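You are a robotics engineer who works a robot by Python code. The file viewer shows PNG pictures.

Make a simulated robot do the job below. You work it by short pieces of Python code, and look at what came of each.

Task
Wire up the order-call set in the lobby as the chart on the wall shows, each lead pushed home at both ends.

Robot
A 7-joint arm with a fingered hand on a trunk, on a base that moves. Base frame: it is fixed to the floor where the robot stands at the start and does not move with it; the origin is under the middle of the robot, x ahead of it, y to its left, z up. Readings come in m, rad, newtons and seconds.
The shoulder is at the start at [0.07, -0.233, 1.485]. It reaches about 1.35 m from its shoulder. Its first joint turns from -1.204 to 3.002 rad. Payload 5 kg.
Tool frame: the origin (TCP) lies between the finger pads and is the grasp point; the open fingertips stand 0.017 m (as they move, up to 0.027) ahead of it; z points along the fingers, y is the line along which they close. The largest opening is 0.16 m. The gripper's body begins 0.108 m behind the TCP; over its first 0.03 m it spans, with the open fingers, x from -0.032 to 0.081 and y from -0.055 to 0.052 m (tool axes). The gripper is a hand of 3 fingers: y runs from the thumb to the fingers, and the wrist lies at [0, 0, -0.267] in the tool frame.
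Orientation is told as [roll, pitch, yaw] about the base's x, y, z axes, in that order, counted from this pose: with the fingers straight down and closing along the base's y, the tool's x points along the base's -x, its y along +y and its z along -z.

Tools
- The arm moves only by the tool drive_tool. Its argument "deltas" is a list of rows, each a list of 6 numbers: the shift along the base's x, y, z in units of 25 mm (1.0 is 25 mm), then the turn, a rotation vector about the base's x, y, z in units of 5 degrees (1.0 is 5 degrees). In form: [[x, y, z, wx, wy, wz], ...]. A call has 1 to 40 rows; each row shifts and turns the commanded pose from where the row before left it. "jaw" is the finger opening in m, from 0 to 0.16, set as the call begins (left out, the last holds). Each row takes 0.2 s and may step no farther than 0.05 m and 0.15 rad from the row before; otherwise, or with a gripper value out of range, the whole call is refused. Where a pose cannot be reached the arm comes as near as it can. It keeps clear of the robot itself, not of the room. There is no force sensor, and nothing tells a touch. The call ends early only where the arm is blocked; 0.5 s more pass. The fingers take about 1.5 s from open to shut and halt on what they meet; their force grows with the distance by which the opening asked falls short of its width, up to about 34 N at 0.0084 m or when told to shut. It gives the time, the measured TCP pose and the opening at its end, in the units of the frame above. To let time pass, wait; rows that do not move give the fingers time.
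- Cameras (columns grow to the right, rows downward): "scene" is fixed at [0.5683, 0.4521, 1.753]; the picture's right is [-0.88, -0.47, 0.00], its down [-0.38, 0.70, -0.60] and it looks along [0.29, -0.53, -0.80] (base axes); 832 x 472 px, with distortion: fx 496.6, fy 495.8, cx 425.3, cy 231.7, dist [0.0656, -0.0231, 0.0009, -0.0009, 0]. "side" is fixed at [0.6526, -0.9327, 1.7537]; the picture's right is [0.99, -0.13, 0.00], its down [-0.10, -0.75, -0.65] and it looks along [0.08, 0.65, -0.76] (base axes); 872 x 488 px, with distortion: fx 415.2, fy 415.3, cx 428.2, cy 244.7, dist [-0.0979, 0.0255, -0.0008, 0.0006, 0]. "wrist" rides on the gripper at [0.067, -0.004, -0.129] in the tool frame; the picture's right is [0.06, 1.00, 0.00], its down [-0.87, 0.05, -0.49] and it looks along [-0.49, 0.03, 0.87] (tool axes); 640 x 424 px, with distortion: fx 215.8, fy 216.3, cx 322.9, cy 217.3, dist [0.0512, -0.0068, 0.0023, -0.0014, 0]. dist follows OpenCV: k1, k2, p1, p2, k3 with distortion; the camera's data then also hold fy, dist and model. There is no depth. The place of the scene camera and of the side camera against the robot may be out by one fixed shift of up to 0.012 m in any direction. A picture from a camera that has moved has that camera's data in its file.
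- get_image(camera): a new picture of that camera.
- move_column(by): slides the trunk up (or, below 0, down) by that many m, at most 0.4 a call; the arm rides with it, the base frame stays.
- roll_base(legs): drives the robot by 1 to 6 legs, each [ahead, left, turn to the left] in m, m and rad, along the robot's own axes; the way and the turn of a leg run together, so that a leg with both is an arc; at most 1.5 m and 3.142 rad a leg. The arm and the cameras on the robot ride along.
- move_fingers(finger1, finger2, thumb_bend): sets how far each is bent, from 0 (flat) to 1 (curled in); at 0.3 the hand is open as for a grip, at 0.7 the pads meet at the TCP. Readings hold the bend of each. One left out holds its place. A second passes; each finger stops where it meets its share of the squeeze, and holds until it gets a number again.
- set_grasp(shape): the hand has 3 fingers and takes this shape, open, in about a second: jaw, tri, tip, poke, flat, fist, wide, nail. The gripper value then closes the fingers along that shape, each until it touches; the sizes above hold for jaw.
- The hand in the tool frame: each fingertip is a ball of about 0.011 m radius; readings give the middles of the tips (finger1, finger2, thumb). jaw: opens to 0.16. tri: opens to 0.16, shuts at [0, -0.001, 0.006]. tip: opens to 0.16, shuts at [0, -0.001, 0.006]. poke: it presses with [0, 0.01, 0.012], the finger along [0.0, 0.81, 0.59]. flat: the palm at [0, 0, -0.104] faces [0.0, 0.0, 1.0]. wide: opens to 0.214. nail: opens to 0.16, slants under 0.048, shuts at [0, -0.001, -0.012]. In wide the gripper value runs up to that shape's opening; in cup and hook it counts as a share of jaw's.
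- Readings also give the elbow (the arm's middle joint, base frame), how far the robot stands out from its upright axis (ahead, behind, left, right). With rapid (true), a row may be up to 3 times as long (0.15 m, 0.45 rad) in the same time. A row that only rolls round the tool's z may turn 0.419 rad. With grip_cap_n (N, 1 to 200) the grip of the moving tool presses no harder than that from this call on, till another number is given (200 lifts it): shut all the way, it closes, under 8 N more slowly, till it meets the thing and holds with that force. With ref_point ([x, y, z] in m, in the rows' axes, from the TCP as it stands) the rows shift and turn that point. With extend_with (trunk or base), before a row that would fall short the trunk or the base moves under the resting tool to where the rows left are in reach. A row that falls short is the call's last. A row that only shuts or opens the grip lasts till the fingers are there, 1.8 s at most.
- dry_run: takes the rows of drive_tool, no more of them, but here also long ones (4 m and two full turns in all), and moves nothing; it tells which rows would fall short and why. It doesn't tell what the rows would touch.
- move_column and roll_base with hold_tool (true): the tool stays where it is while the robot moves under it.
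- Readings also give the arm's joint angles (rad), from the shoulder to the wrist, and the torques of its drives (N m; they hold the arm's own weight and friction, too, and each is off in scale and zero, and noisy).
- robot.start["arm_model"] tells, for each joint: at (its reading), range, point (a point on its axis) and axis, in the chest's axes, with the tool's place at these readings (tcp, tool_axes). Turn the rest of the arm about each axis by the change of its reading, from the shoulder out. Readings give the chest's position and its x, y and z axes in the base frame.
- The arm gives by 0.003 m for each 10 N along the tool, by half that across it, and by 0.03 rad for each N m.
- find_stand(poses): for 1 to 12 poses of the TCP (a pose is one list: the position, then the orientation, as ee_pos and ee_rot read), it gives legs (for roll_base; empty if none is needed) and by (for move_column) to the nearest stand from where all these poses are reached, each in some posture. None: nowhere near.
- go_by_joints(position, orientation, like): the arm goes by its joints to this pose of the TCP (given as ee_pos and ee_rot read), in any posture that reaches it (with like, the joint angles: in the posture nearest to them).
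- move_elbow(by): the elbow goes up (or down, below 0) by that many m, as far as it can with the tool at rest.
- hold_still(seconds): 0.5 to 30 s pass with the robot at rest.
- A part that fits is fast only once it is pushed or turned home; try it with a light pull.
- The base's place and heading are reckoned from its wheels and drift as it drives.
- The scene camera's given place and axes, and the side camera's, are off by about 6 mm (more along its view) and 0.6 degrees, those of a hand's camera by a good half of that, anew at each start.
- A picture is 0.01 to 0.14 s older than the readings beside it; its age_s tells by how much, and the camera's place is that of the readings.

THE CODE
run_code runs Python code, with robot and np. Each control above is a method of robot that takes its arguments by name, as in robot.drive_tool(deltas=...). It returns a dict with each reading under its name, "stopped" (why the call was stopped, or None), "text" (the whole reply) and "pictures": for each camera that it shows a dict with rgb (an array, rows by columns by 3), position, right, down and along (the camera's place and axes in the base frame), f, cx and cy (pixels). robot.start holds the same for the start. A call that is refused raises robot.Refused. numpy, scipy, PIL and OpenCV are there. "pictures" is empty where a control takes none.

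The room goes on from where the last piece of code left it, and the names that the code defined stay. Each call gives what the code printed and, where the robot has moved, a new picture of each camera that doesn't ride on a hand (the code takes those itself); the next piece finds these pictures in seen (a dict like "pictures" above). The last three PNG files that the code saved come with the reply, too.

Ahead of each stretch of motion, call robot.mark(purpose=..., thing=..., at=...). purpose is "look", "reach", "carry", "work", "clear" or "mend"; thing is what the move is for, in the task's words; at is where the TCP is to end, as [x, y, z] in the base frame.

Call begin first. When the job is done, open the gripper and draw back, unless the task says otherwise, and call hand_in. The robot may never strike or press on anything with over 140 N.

Request:
begin()

```text
The code runs in /workdir/runs/start0.
clock: 0.0
ee_pos: [0.4671, -0.6519, 1.1566]
ee_rot: [-0.002, 0.001, 0.001]
finger_gap: 0.16
shape: jaw
bend: [0.3, 0.3, 0.3]
fingertips: [[0.0155, 0.09, 0.0067], [-0.0147, 0.0898, 0.0076], [-0.0001, -0.0918, 0.005]]
joint angles: [0.026, 2.037, -0.38, 2.145, -1.031, 0.206, 0.536]
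joint torques: [15.7, 38.19, 11.1, -5.68, 0.03, -0.18, -0.25]
elbow: [0.0997, -0.7393, 1.725]
trunk travel left (down, up): [-0.875, 0.065]
robot x, y, heading: [-0.0017, 0.0012, -0.002]
stands out: [0.525, 0.28, 0.28, 0.847]
chest position: [0.0031, -0.0098, 1.4836]
chest axes: [[1.0, 0.0, -0.002], [0.0, 1.0, 0.0061], [0.002, -0.0061, 1.0]]
at 0 s; pictures: scene, side
```

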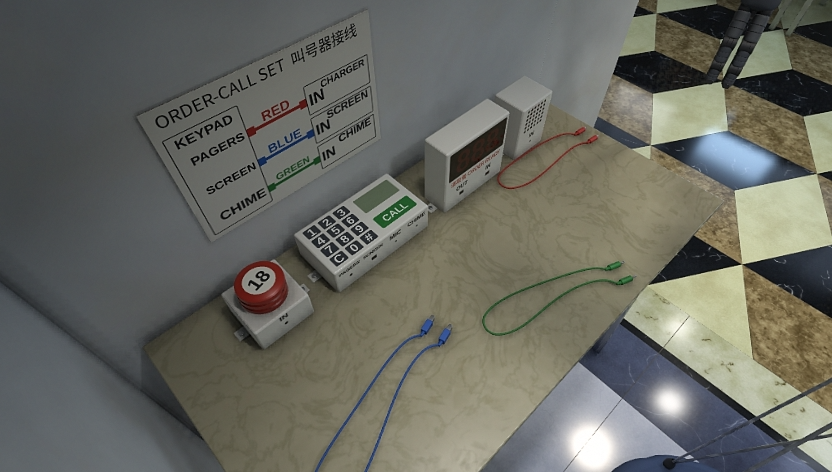

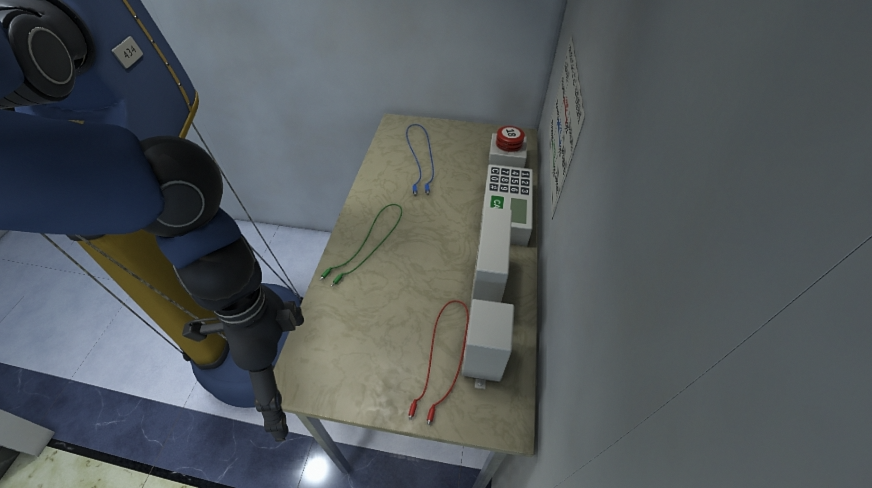

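```python
import numpy as np, cv2, json
from PIL import Image
print(robot.start.keys())
print(robot.start['arm_model'])
print(robot.start['text'])
for k,v in robot.start['pictures'].items():
    print(k,{a:b for a,b in v.items() if a!='rgb'})
P={}
for c in ['scene','side','wrist']:
    r=robot.get_image(camera=c)
    P[c]=r['pictures'][c]
    print(c,{a:b for a,b in P[c].items() if a!='rgb'})
def save(p,name,box=None,s=2):
    im=p['rgb'] if isinstance(p,dict) else p
    if box: im=im[box[1]:box[3],box[0]:box[2]]
    im=cv2.resize(im,None,fx=s,fy=s,interpolation=cv2.INTER_CUBIC)
    Image.fromarray(im).save(name)
save(P['scene'],'a.png',(200,150,460,370),5)
save(P['scene'],'b.png',(400,60,660,300),5)
save(P['wrist'],'c.png',None,2)
```

```text
dict_keys(['stopped', 'text', 'clock', 'ee_pos', 'ee_rot', 'finger_gap', 'shape', 'bend', 'fingertips', 'joint angles', 'joint torques', 'elbow', 'trunk travel left (down, up)', 'robot x, y, heading', 'stands out', 'chest position', 'chest axes', 'pictures', 'arm_model'])
{'at': [0.02566, 2.03715, -0.38118, 2.14571, -1.03219, 0.20612, 0.53564], 'range': [[-1.15192, 2.96706], [-0.40143, 2.56563], [-2.56563, 2.56563], [0.03491, 2.51327], [-1.46608, 1.46608], [-2.00713, 2.00713], [-3.00197, 3.00197]], 'point': [[0.067, -0.1362, 0.0015], [0.067, -0.2241, 0.0021], [0.0649, -0.3742, 0.0787], [0.0954, -0.7306, 0.246], [0.4506, -0.617, 0.0405], [0.4607, -0.6347, -0.0515], [0.4609, -0.6353, -0.1065]], 'axis': [[0.0, -1.0, 0.0061], [-0.9996, -0.0002, -0.0276], [-0.0124, -0.8904, 0.4549], [0.3489, 0.4225, 0.8365], [0.4991, -0.8393, 0.2157], [0.8599, 0.5105, -0.0033], [0.0029, -0.0114, -0.9999]], 'slides': [False, False, False, False, False, False, False], 'tcp': [0.4615, -0.6377, -0.3182], 'tool_axes': [[-1.0, -0.0002, -0.0029], [-0.0002, 0.9999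, -0.0114], [0.0029, -0.0114, -0.9999]]}
clock: 0.0
ee_pos: [0.4671, -0.6519, 1.1566]
ee_rot: [-0.002, 0.001, 0.001]
finger_gap: 0.16
shape: jaw
bend: [0.3, 0.3, 0.3]
fingertips: [[0.0155, 0.09, 0.0067], [-0.0147, 0.0898, 0.0076], [-0.0001, -0.0918, 0.005]]
joint angles: [0.026, 2.037, -0.38, 2.145, -1.031, 0.206, 0.536]
joint torques: [15.7, 38.19, 11.1, -5.68, 0.03, -0.18, -0.25]
elbow: [0.0997, -0.7393, 1.725]
trunk travel left (down, up): [-0.875, 0.065]
robot x, y, heading: [-0.0017, 0.0012, -0.002]
stands out: [0.525, 0.28, 0.28, 0.847]
chest position: [0.0031, -0.0098, 1.4836]
chest axes: [[1.0, 0.0, -0.002], [0.0, 1.0, 0.0061], [0.002, -0.0061, 1.0]]
scene {'position': array([0.5683, 0.4521, 1.753 ]), 'right': array([-0.8805, -0.474 ,  0.    ]), 'down': array([-0.3784,  0.7029, -0.6022]), 'along': array([ 0.2855, -0.5303, -0.7983]), 'f': 496.6, 'cx': 425.3, 'cy': 231.7, 'fy': 495.8, 'dist': array([ 0.0656, -0.0231,  0.0009, -0.0009,  0.    ]), 'model': 'radial', 'age_s': 0.105}
wrist {'position': array([ 0.4005, -0.6553,  1.2856]), 'right': array([-6.380e-02,  9.979e-01,  7.000e-04]), 'down': array([0.8692, 0.0552, 0.4915]), 'along': array([ 0.4905,  0.032 , -0.8709]), 'f': 215.8, 'cx': 322.9, 'cy': 217.3, 'fy': 216.3, 'dist': array([ 0.0512, -0.0068,  0.0023, -0.0014,  0.    ]), 'model': 'radial', 'age_s': 0.022}
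side {'position': array([ 0.6526, -0.9327,  1.7537]), 'right': array([ 0.9916, -0.129 ,  0.    ]), 'down': array([-0.0979, -0.7521, -0.6517]), 'along': array([ 0.0841,  0.6463, -0.7584]), 'f': 415.2, 'cx': 428.2, 'cy': 244.7, 'fy': 415.3, 'dist': array([-0.0979,  0.0255, -0.0008,  0.0006,  0.    ]), 'model': 'radial', 'age_s': 0.066}
scene {'position': array([0.5683, 0.4521, 1.753 ]), 'right': array([-0.8805, -0.474 ,  0.    ]), 'down': array([-0.3784,  0.7029, -0.6022]), 'along': array([ 0.2855, -0.5303, -0.7983]), 'f': 496.6, 'cx': 425.3, 'cy': 231.7, 'fy': 495.8, 'dist': array([ 0.0656, -0.0231,  0.0009, -0.0009,  0.    ]), 'model': 'radial', 'age_s': 0.105}
side {'position': array([ 0.6526, -0.9327,  1.7537]), 'right': array([ 0.9916, -0.129 ,  0.    ]), 'down': array([-0.0979, -0.7521, -0.6517]), 'along': array([ 0.0841,  0.6463, -0.7584]), 'f': 415.2, 'cx': 428.2, 'cy': 244.7, 'fy': 415.3, 'dist': array([-0.0979,  0.0255, -0.0008,  0.0006,  0.    ]), 'model': 'radial', 'age_s': 0.066}
wrist {'position': array([ 0.4005, -0.6553,  1.2856]), 'right': array([-6.380e-02,  9.979e-01,  7.000e-04]), 'down': array([0.8692, 0.0552, 0.4915]), 'along': array([ 0.4905,  0.032 , -0.8709]), 'f': 215.8, 'cx': 322.9, 'cy': 217.3, 'fy': 216.3, 'dist': array([ 0.0512, -0.0068,  0.0023, -0.0014,  0.    ]), 'model': 'radial', 'age_s': 0.022}
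at 0 s; pictures: a.png, b.png, c.png
```

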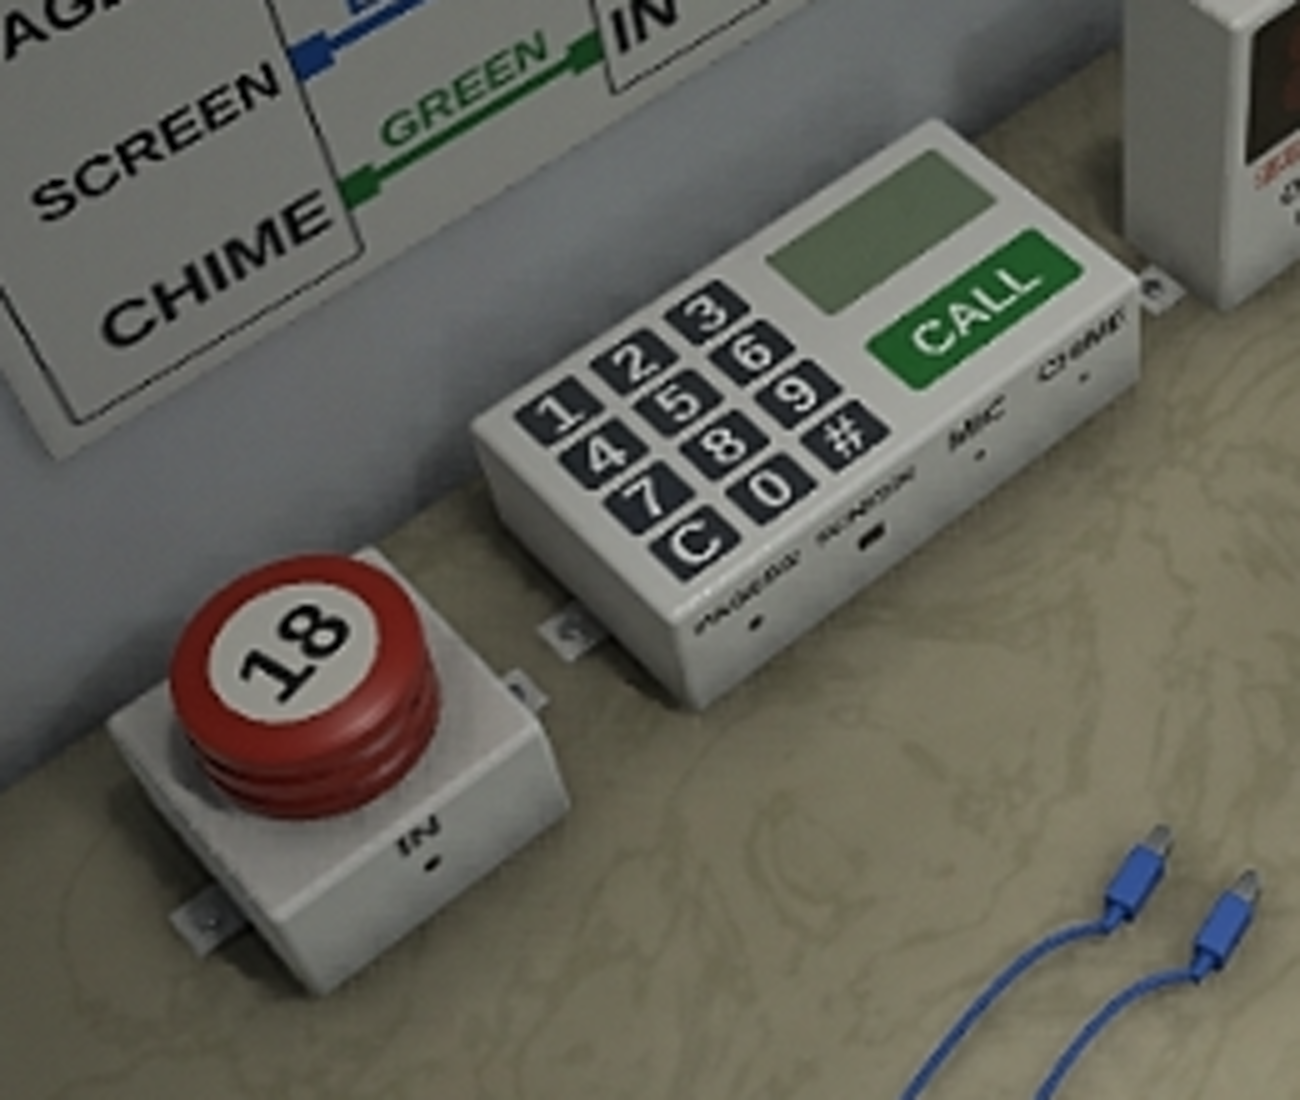

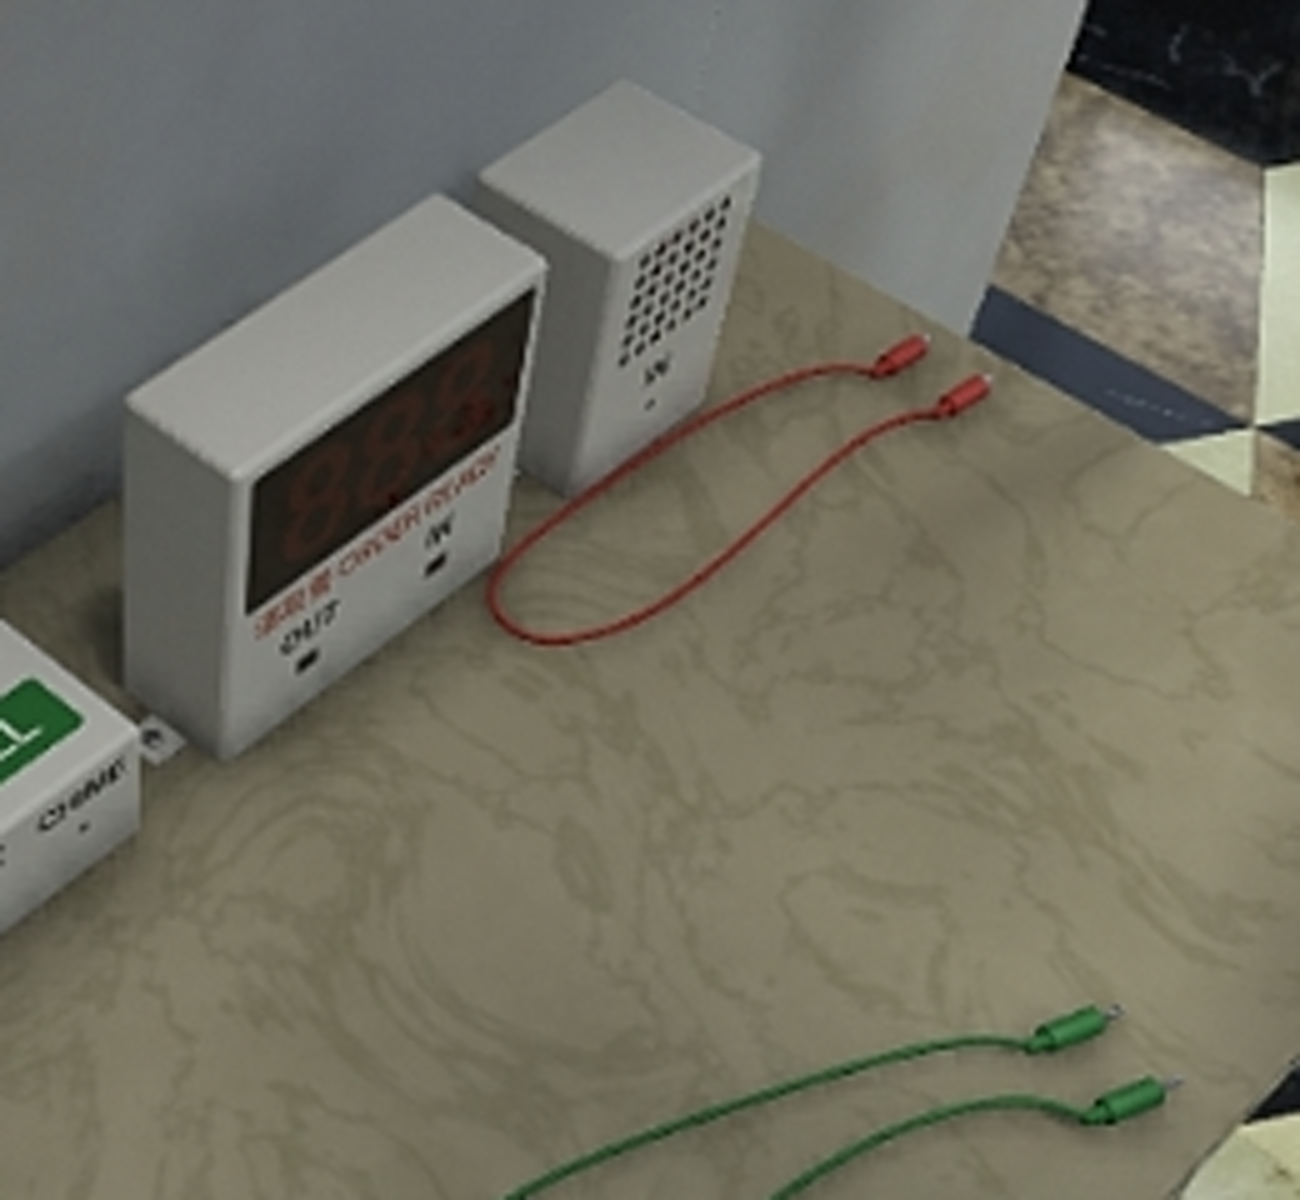

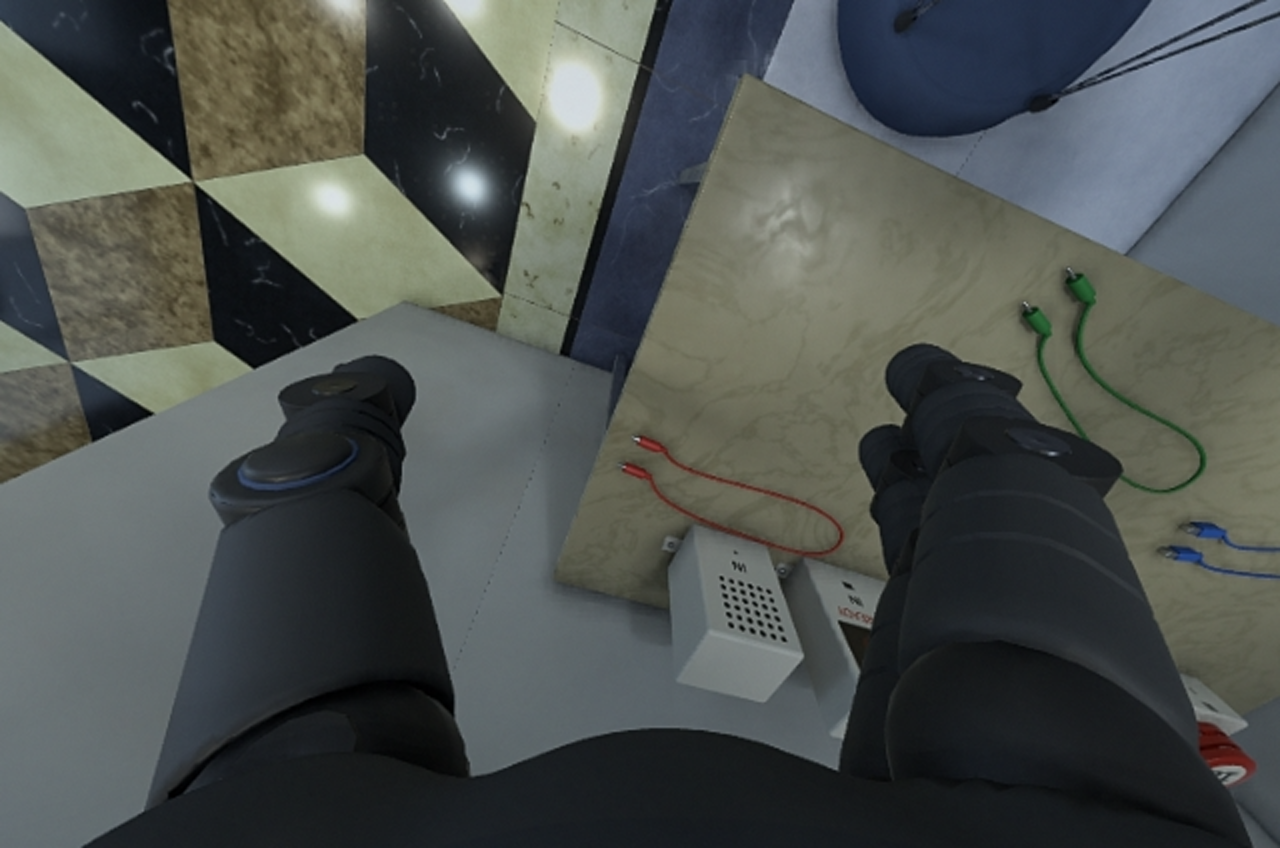

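```python
save(P['scene'],'a.png',(130,0,400,250),5)
save(P['side'],'b.png',(300,100,560,290),5)
save(P['side'],'c.png',(300,260,560,460),5)
```

```text
at 0 s; pictures: a.png, b.png, c.png
```

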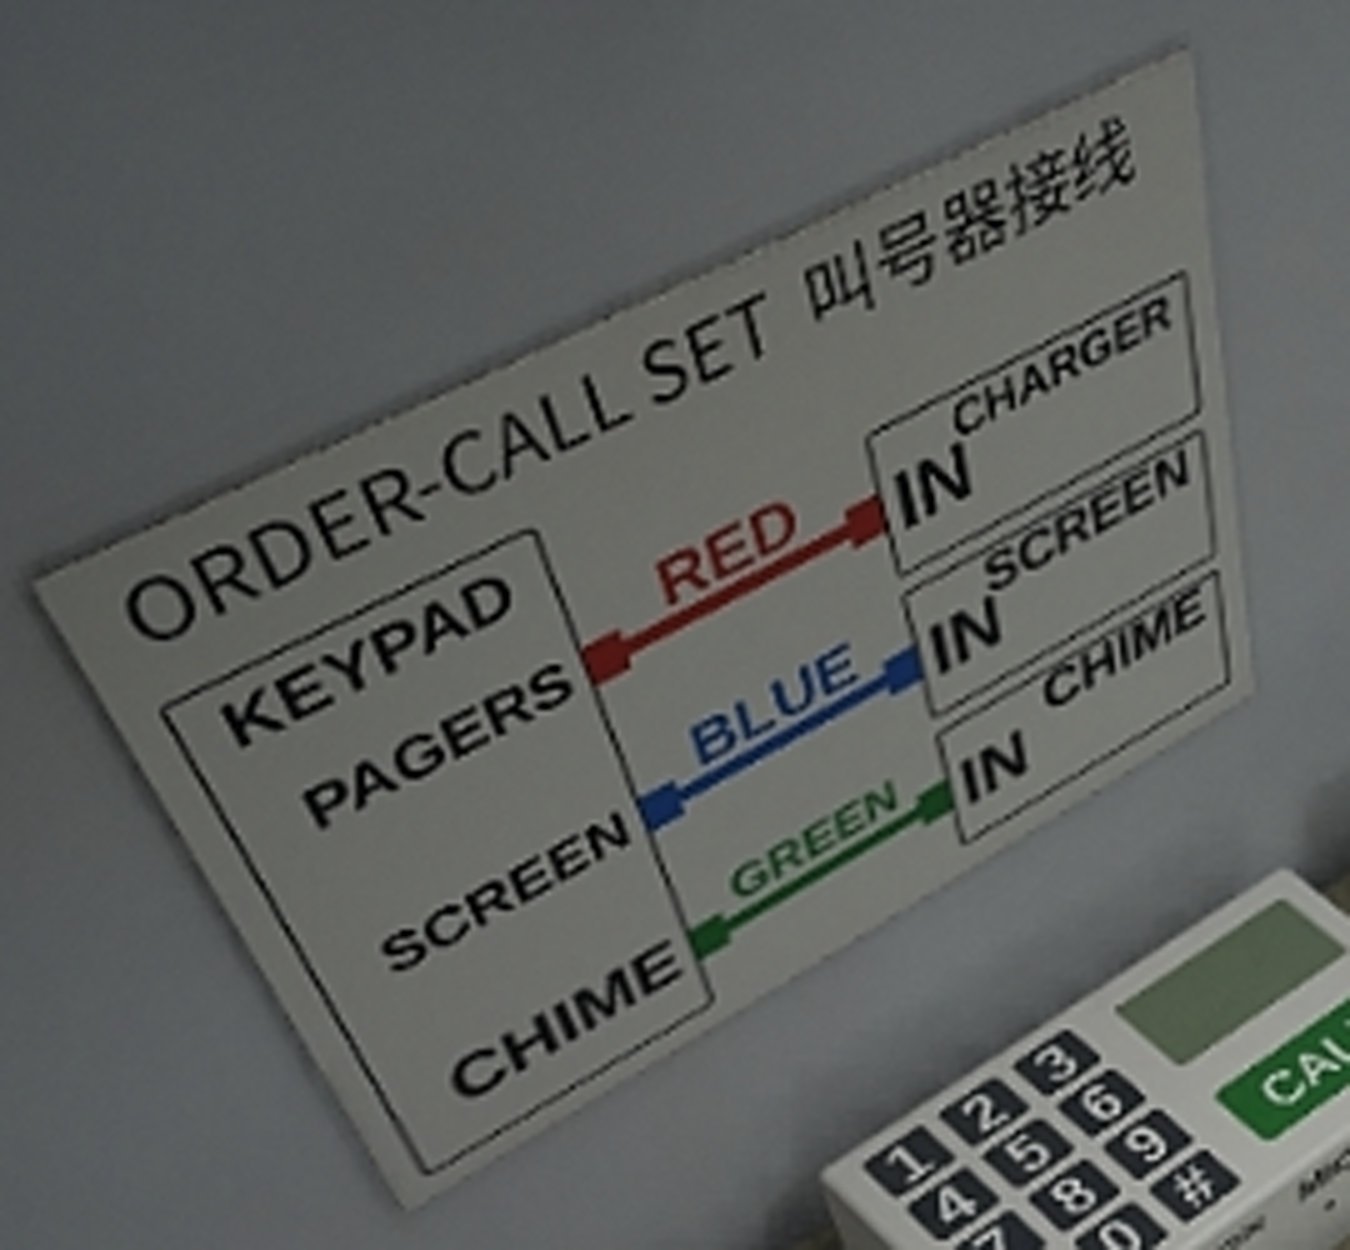

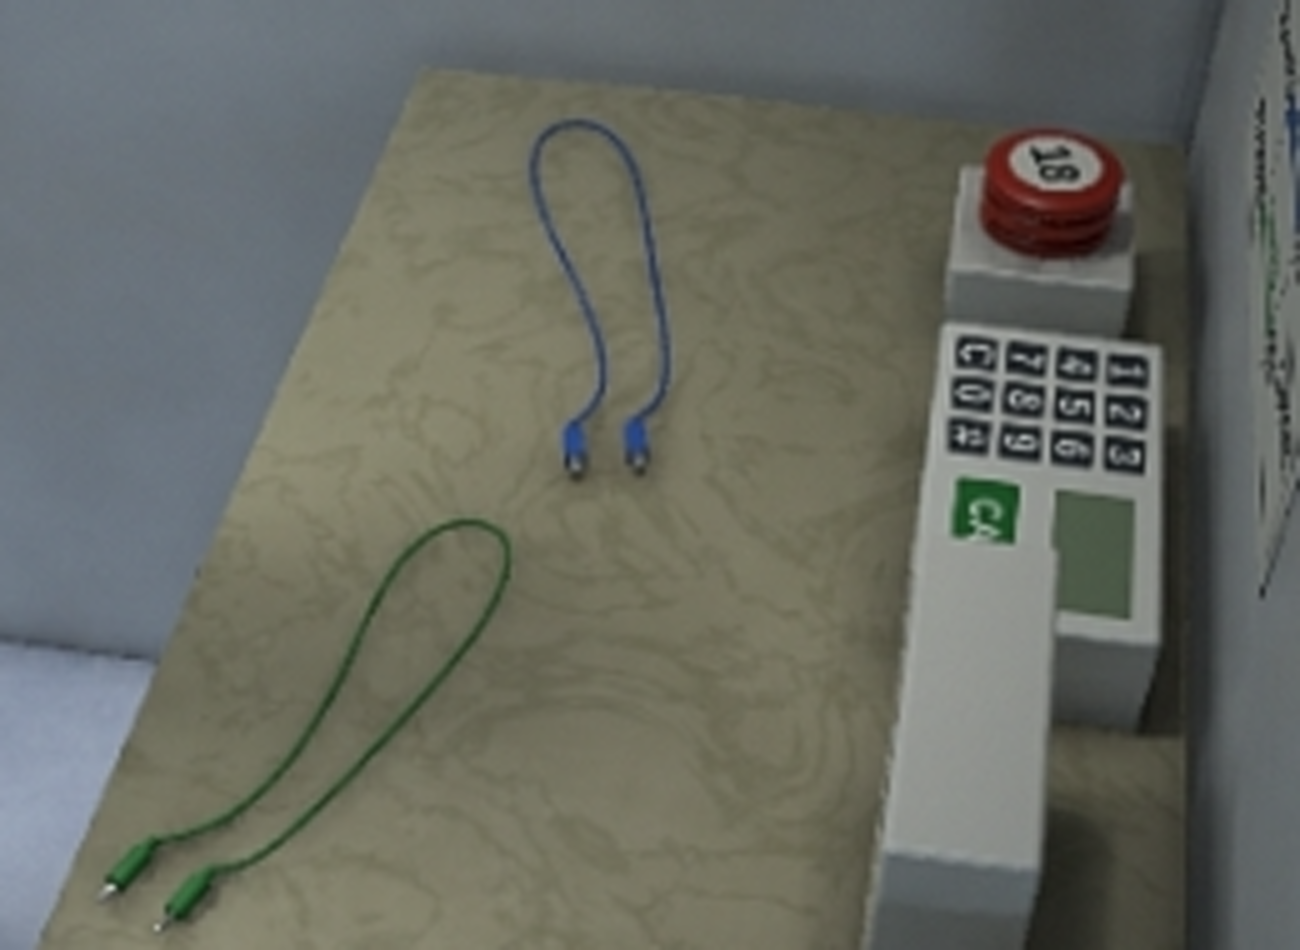

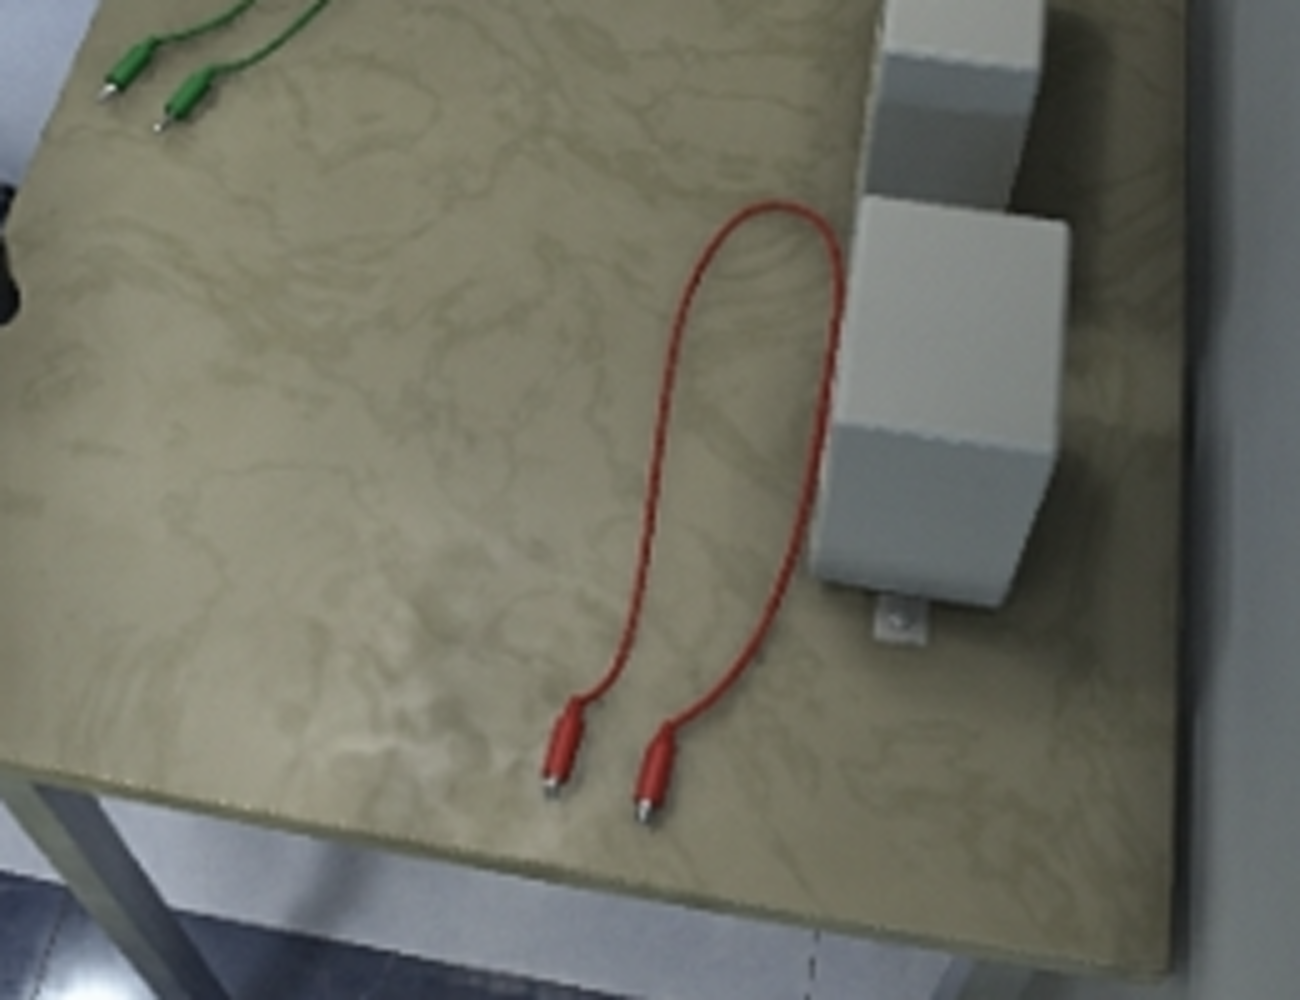

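```python
from scipy.spatial.transform import Rotation as Rot
def grab(c,n=6):
    acc=None
    for i in range(n):
        p=robot.get_image(camera=c)['pictures'][c]
        acc=p['rgb'].astype(float) if acc is None else acc+p['rgb']
    p=dict(p); p['rgb']=(acc/n+.5).astype(np.uint8); p['f32']=(acc/n).astype(np.float32); p['cam']=c
    return p
def Rc(p):
    M=np.array([p['right'],p['down'],p['along']],float).T
    u,s,vt=np.linalg.svd(M); return u@vt
def K(p): return np.array([[p['f'],0,p['cx']],[0,p['fy'],p['cy']],[0,0,1.]])
def ray(p,uv):
    x=cv2.undistortPointsIter(np.array([[uv]],float),K(p),np.array(p['dist'],float),None,None,(3,50,1e-9))[0,0]
    d=Rc(p)@np.array([x[0],x[1],1]); return np.array(p['position'],float),d/np.linalg.norm(d)
def proj(p,X):
    X=np.atleast_2d(np.array(X,float)); Xc=(X-p['position'])@Rc(p)
    uv=cv2.projectPoints(Xc,np.zeros(3),np.zeros(3),K(p),np.array(p['dist'],float))[0][:,0]
    return uv[0] if len(uv)==1 else uv
def tri(obs):
    A=np.zeros((3,3));b=np.zeros(3)
    for p,uv in obs:
        o,d=ray(p,uv);M=np.eye(3)-np.outer(d,d);A+=M;b+=M@o
    X=np.linalg.solve(A,b)
    return X,[np.round(proj(p,X)-uv,1) for p,uv in obs]
def onz(p,uv,z):
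    o,d=ray(p,uv);return o+d*(z-o[2])/d[2]
def crop(px,box,s): return ((px[0]+.5)/s-.5+box[0],(px[1]+.5)/s-.5+box[1])
np.set_printoptions(precision=4,suppress=True,linewidth=150)
S0={c:grab(c,10) for c in ['scene','side','wrist']}
sa=lambda u,v:crop((u,v),(200,150),5); sb=lambda u,v:crop((u,v),(400,60),5)
da=lambda u,v:crop((u,v),(300,100),5); db=lambda u,v:crop((u,v),(300,260),5)
w=lambda u,v:crop((u,v),(0,0),2)
sc,sd,wr=S0['scene'],S0['side'],S0['wrist']
pts={'blueA':[(sc,sa(1135,886)),(sd,da(637,437)),(wr,w(1186,554))],
'blueB':[(sc,sa(1226,931)),(sd,da(575,440)),(wr,w(1207,530))],
'greenA':[(sc,sb(1073,1026)),(sd,da(190,895)),(wr,w(1037,320))],
'greenB':[(sc,sb(1131,1099)),(sd,da(131,865)),(wr,w(1081,288))],
'redA':[(sc,sb(905,353)),(sd,db(656,769)),(wr,w(635,471))],
'redB':[(sc,sb(966,395)),(sd,db(563,745)),(wr,w(649,444))],
'chimeTopFR':[(sc,sb(760,157)),(sd,db(835,425)),(wr,w(708,631))],
'chimeTopFL':[(sc,sb(615,262)),(sd,db(866,197)),(wr,w(803,655))],
'chimeTopBL':[(sc,sb(478,178)),(sd,db(1070,223)),(wr,w(765,701))],
'chimeTopBR':[(sc,sb(624,80)),(sd,db(1058,453)),(wr,w(676,681))],
'keyC':[(sc,sa(696,545)),(sd,da(976,354))],
'key1':[(sc,sa(560,410)),(sd,da(1127,369))],
'key3':[(sc,sa(710,313)),(sd,da(1124,454))],
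'key#':[(sc,sa(844,435)),(sd,da(969,437))],
'18':[(sc,sa(294,653)),(sd,da(1054,167))],
'scrTopFR':[(sc,sb(546,264)),(sd,db(883,50))],
'scrTopBR':[(sc,sb(440,195)),(sd,db(1040,68))],
'chimeIN':[(sc,sb(650,404)),(wr,w(736,552))],
'scrIN':[(sc,sb(435,565)),(wr,w(848,586))],
}
for k,v in pts.items():
    print(k,*tri(v), tri(v[:2])[0])
```

```text
blueA [0.7758 0.065  0.8571] [array([-0.9,  0.8]), array([-0.8,  2.4]), array([3.3, 2.6])] [0.776  0.0661 0.8653]
blueB [0.7358 0.0652 0.8574] [array([-1. ,  0.8]), array([-0.8,  2.8]), array([4.3, 2.8])] [0.7359 0.0668 0.8668]
greenA [ 0.4932 -0.2593  0.8517] [array([-1.1,  0.1]), array([-0.8,  2.3]), array([3.7, 1. ])] [ 0.4939 -0.2559  0.8571]
greenB [ 0.4617 -0.2348  0.8514] [array([-0.9,  0.1]), array([-0.5,  2.2]), array([4.1, 0.8])] [ 0.4624 -0.2315  0.8569]
redA [ 0.6923 -0.6442  0.8533] [array([-1.5, -1.6]), array([-1.5,  2.4]), array([ 2.4, -0.5])] [ 0.6915 -0.6399  0.8534]
redB [ 0.6542 -0.6291  0.8521] [array([-1.5, -1.7]), array([-1.4,  2.7]), array([ 2.8, -0.6])] [ 0.6533 -0.624   0.8525]
chimeTopFR [ 0.7755 -0.5655  1.0023] [array([-1.1, -1.7]), array([-0.8,  1.7]), array([ 2.1, -1. ])] [ 0.7746 -0.5621  1.0016]
chimeTopFL [ 0.8085 -0.462   1.0012] [array([-1.3, -1.5]), array([-0.8,  2.2]), array([ 2.4, -0.2])] [ 0.8074 -0.4581  1.0021]
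chimeTopBL [ 0.8897 -0.4872  1.0024] [array([-1.8, -1.7]), array([-1.9,  2.3]), array([1.7, 0.1])] [ 0.8889 -0.4842  1.0034]
chimeTopBR [ 0.8571 -0.5903  1.0035] [array([-1.9, -2.1]), array([-2.3,  2.1]), array([ 1.6, -0.6])] [ 0.8565 -0.5875  1.003 ]
keyC [0.9862 0.0448 0.9284] [array([-1.2, -0.8]), array([-0.8,  0.4])] [0.9862 0.0448 0.9284]
key1 [1.074  0.016  0.9305] [array([-1.5, -1.1]), array([-1.1,  0.6])] [1.074  0.016  0.9305]
key3 [ 1.0504 -0.0579  0.9285] [array([-1.6, -1.2]), array([-1.3,  0.7])] [ 1.0504 -0.0579  0.9285]
key# [ 0.9639 -0.0298  0.9277] [array([-1.1, -0.7]), array([-0.9,  0.4])] [ 0.9639 -0.0298  0.9277]
18 [1.0654 0.1744 0.972 ] [array([-1.1, -0.7]), array([-0.6,  0.4])] [1.0654 0.1744 0.972 ]
scrTopFR [ 0.8234 -0.4044  1.0338] [array([-1.3, -0.7]), array([-1.5,  0.5])] [ 0.8234 -0.4044  1.0338]
scrTopBR [ 0.8859 -0.4251  1.0355] [array([-2.1, -1.4]), array([-2.5,  0.9])] [ 0.8859 -0.4251  1.0355]
chimeIN [ 0.788  -0.5153  0.8784] [array([-0.6, -1.1]), array([ 0.5, -1.2])] [ 0.788  -0.5153  0.8784]
scrIN [ 0.8376 -0.3594  0.8782] [array([-0.5, -0.8]), array([ 0.3, -0.8])] [ 0.8376 -0.3594  0.8782]
at 0 s; pictures: none, as the robot has not moved
```

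```python
def gam(im,g=0.6): return (255*(np.clip(im,0,255)/255.)**g).astype(np.uint8)
def zoom(p,box,s,g=1.0):
    im=p['f32'][box[1]:box[3],box[0]:box[2]]
    im=cv2.resize(im,None,fx=s,fy=s,interpolation=cv2.INTER_CUBIC)
    return gam(im,g)
def out(im,name): Image.fromarray(im).save(name)
out(zoom(sd,(170,270,330,450),6,0.5),'a.png')
t=[zoom(sc,(405,305,465,355),10,.8),zoom(sc,(590,250,650,300),10,.8)]
t2=[zoom(sc,(560,110,620,160),10,.8),zoom(sd,(395,385,455,435),10,.8)]
out(np.vstack([np.hstack(t),np.hstack(t2)]),'b.png')
t=[zoom(wr,(570,245,630,295),10,.8),zoom(wr,(500,125,560,175),10,.8)]
t2=[zoom(wr,(295,205,355,255),10,.8),zoom(wr,(390,270,450,320),10,.8)]
out(np.vstack([np.hstack(t),np.hstack(t2)]),'c.png')
```

```text
at 0 s; pictures: a.png, b.png, c.png
```

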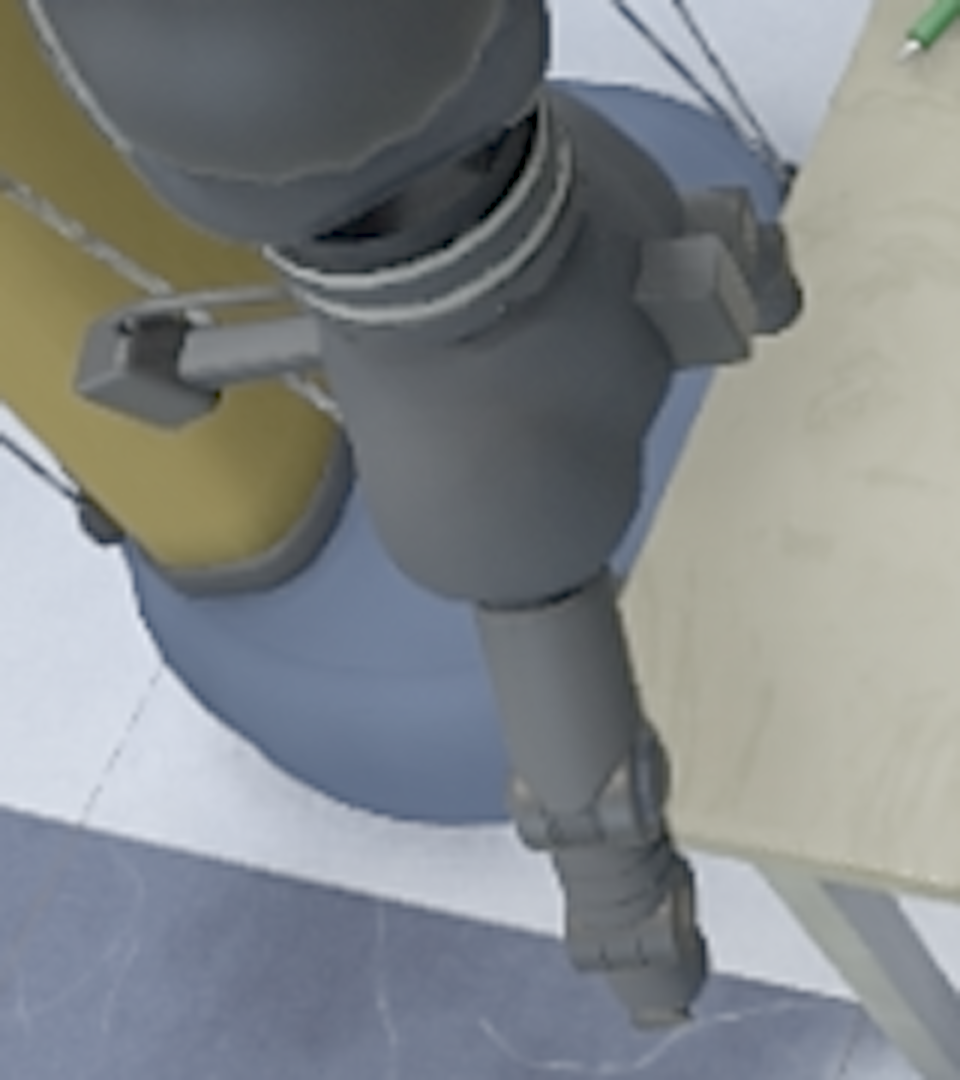

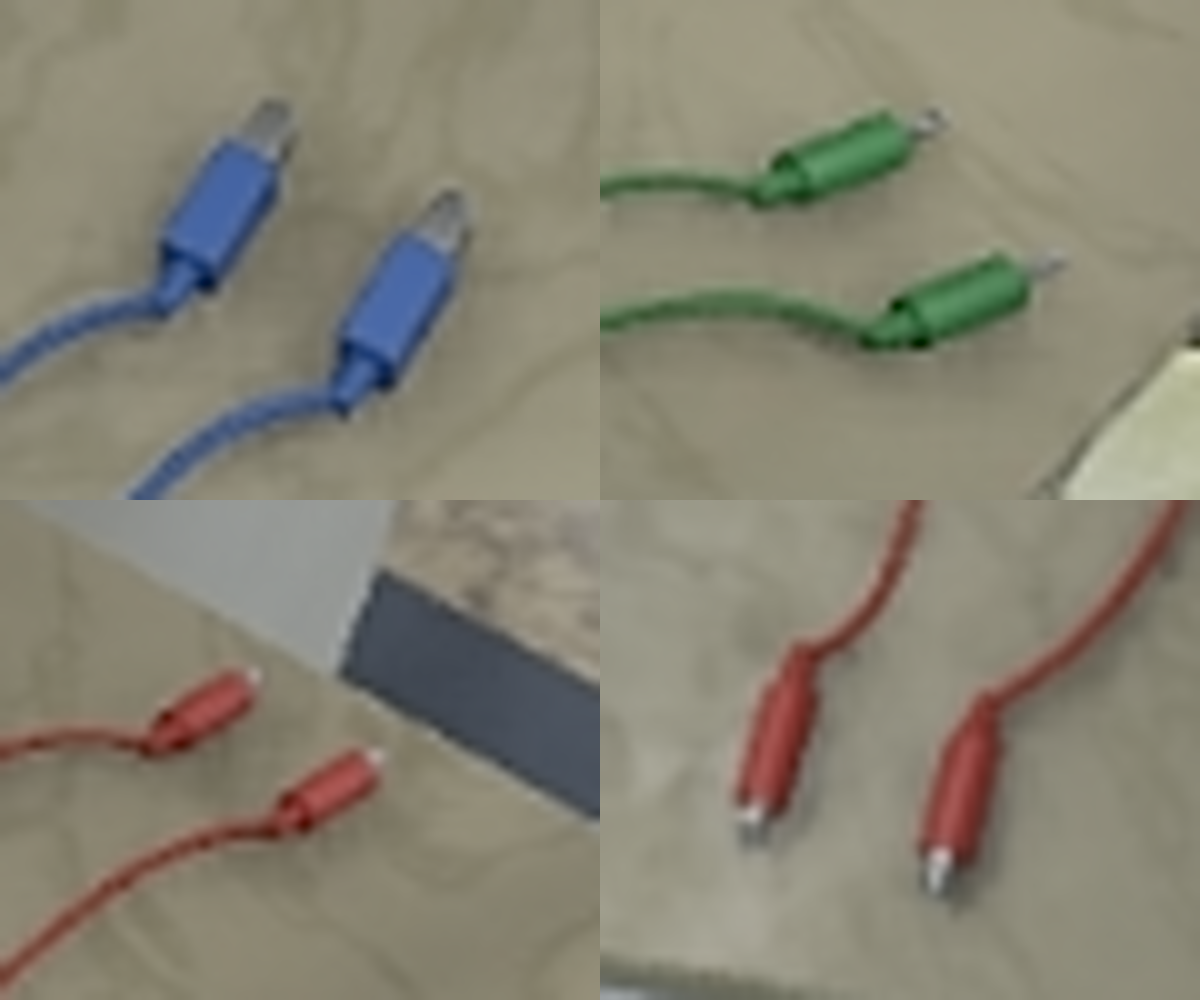

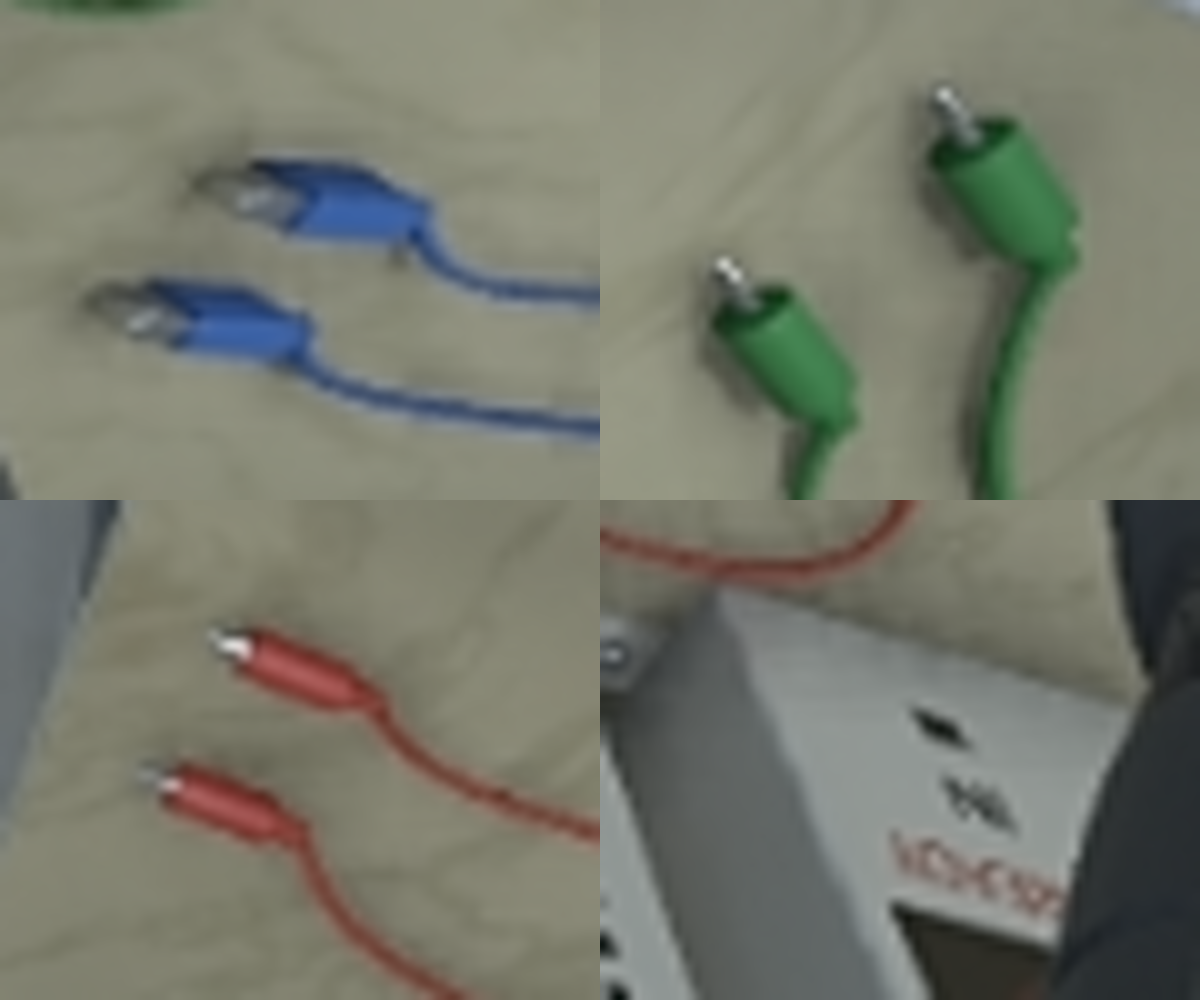

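```python
z=0.855
def seg(p,box,pl,off=(0,0),z=0.855):
    X=[onz(p,crop((a-off[0],b-off[1]),box,10),z) for a,b in pl]
    return np.array(X),np.round(1000*np.linalg.norm(np.diff(X,axis=0),axis=1),1),np.degrees(np.arctan2(*(X[0]-X[-1])[[1,0]]))
print('blue',seg(sc,(405,305),[(282,108),(252,152),(187,268),(162,305)]))
print('green',seg(sc,(590,250),[(1066,262),(1016,278),(908,322),(868,338)],(600,0)))
print('redB',seg(sd,(395,385),[(750,838),(760,810),(795,690),(808,650)],(600,500)))
print('redA',seg(sd,(395,385),[(935,892),(945,858),(978,735),(992,697)],(600,500)))
print('redB w',seg(wr,(295,205),[(210,635),(250,650),(345,692),(385,705)],(0,500)))
print('redA w',seg(wr,(295,205),[(138,773),(175,785),(270,822),(305,832)],(0,500)))
# sockets on the face plane
A=np.array([0.7755,-0.5655]);B=onz(sc,sa(318,993),0.847)[:2]
print(B,onz(sc,sa(697,710),0.847),onz(sc,sa(1138,378),0.847),onz(sc,sb(228,760),0.847),onz(sc,sb(570,497),0.847))
# orthographic top view
def ortho(p,z=0.847,ang=-17.7,u0=0.40,u1=1.10,v0=-0.5,v1=0.7,res=0.001):
    a=np.radians(ang);U=np.array([np.cos(a),np.sin(a),0]);V=np.array([-np.sin(a),np.cos(a),0])
    uu,vv=np.meshgrid(np.arange(u1,u0,-res),np.arange(v1,v0,-res),indexing='ij')
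    X=uu[...,None]*U+vv[...,None]*V+np.array([0,0,z])
    Xc=(X-p['position'])@Rc(p)
    x=Xc[...,0]/Xc[...,2];y=Xc[...,1]/Xc[...,2];k1,k2,p1,p2,_=p['dist'];r2=x*x+y*y;s=1+k1*r2+k2*r2*r2
    mx=p['f']*(x*s+2*p1*x*y+p2*(r2+2*x*x))+p['cx'];my=p['fy']*(y*s+p1*(r2+2*y*y)+2*p2*x*y)+p['cy']
    bad=(Xc[...,2]<0.01)|(r2>4);mx[bad]=-9
    return cv2.remap(p['f32'],mx.astype(np.float32),my.astype(np.float32),cv2.INTER_CUBIC)
out(gam(ortho(sc),.8),'a.png');out(gam(ortho(sd),.8),'b.png');out(gam(ortho(wr),.8),'c.png')
```

```text
blue (array([[0.7765, 0.0338, 0.855 ],
       [0.7772, 0.0453, 0.855 ],
       [0.7767, 0.0734, 0.855 ],
       [0.7773, 0.0826, 0.855 ]]), array([11.5, 28.2,  9.2]), np.float64(-90.90435545484765))
green (array([[ 0.4441, -0.2525,  0.855 ],
       [ 0.4521, -0.2436,  0.855 ],
       [ 0.4689, -0.2222,  0.855 ],
       [ 0.4751, -0.2144,  0.855 ]]), array([12. , 27.2,  9.9]), np.float64(-129.17024073995336))
redB (array([[ 0.6499, -0.6448,  0.855 ],
       [ 0.6527, -0.6391,  0.855 ],
       [ 0.663 , -0.6141,  0.855 ],
       [ 0.6668, -0.6056,  0.855 ]]), array([ 6.3, 27. ,  9.3]), np.float64(-113.23018895206363))
redA (array([[ 0.6875, -0.6611,  0.855 ],
       [ 0.6905, -0.6542,  0.855 ],
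       [ 0.7011, -0.629 ,  0.855 ],
       [ 0.7052, -0.6211,  0.855 ]]), array([ 7.5, 27.4,  8.9]), np.float64(-113.86290372703976))
redB w (array([[ 0.646 , -0.6562,  0.855 ],
       [ 0.6494, -0.6468,  0.855 ],
       [ 0.6593, -0.6241,  0.855 ],
       [ 0.6622, -0.6145,  0.855 ]]), array([10. , 24.8, 10. ]), np.float64(-111.18684442385084))
redA w (array([[ 0.6848, -0.6715,  0.855 ],
       [ 0.6876, -0.6626,  0.855 ],
       [ 0.6968, -0.6393,  0.855 ],
       [ 0.6992, -0.6307,  0.855 ]]), array([ 9.4, 25. ,  8.9]), np.float64(-109.47711781879059))
[1.0335 0.2455] [0.9766 0.0738 0.847 ] [ 0.8974 -0.1684  0.847 ] [ 0.8792 -0.2243  0.847 ] [ 0.8039 -0.4628  0.847 ]
at 0 s; pictures: a.png, b.png, c.png
```

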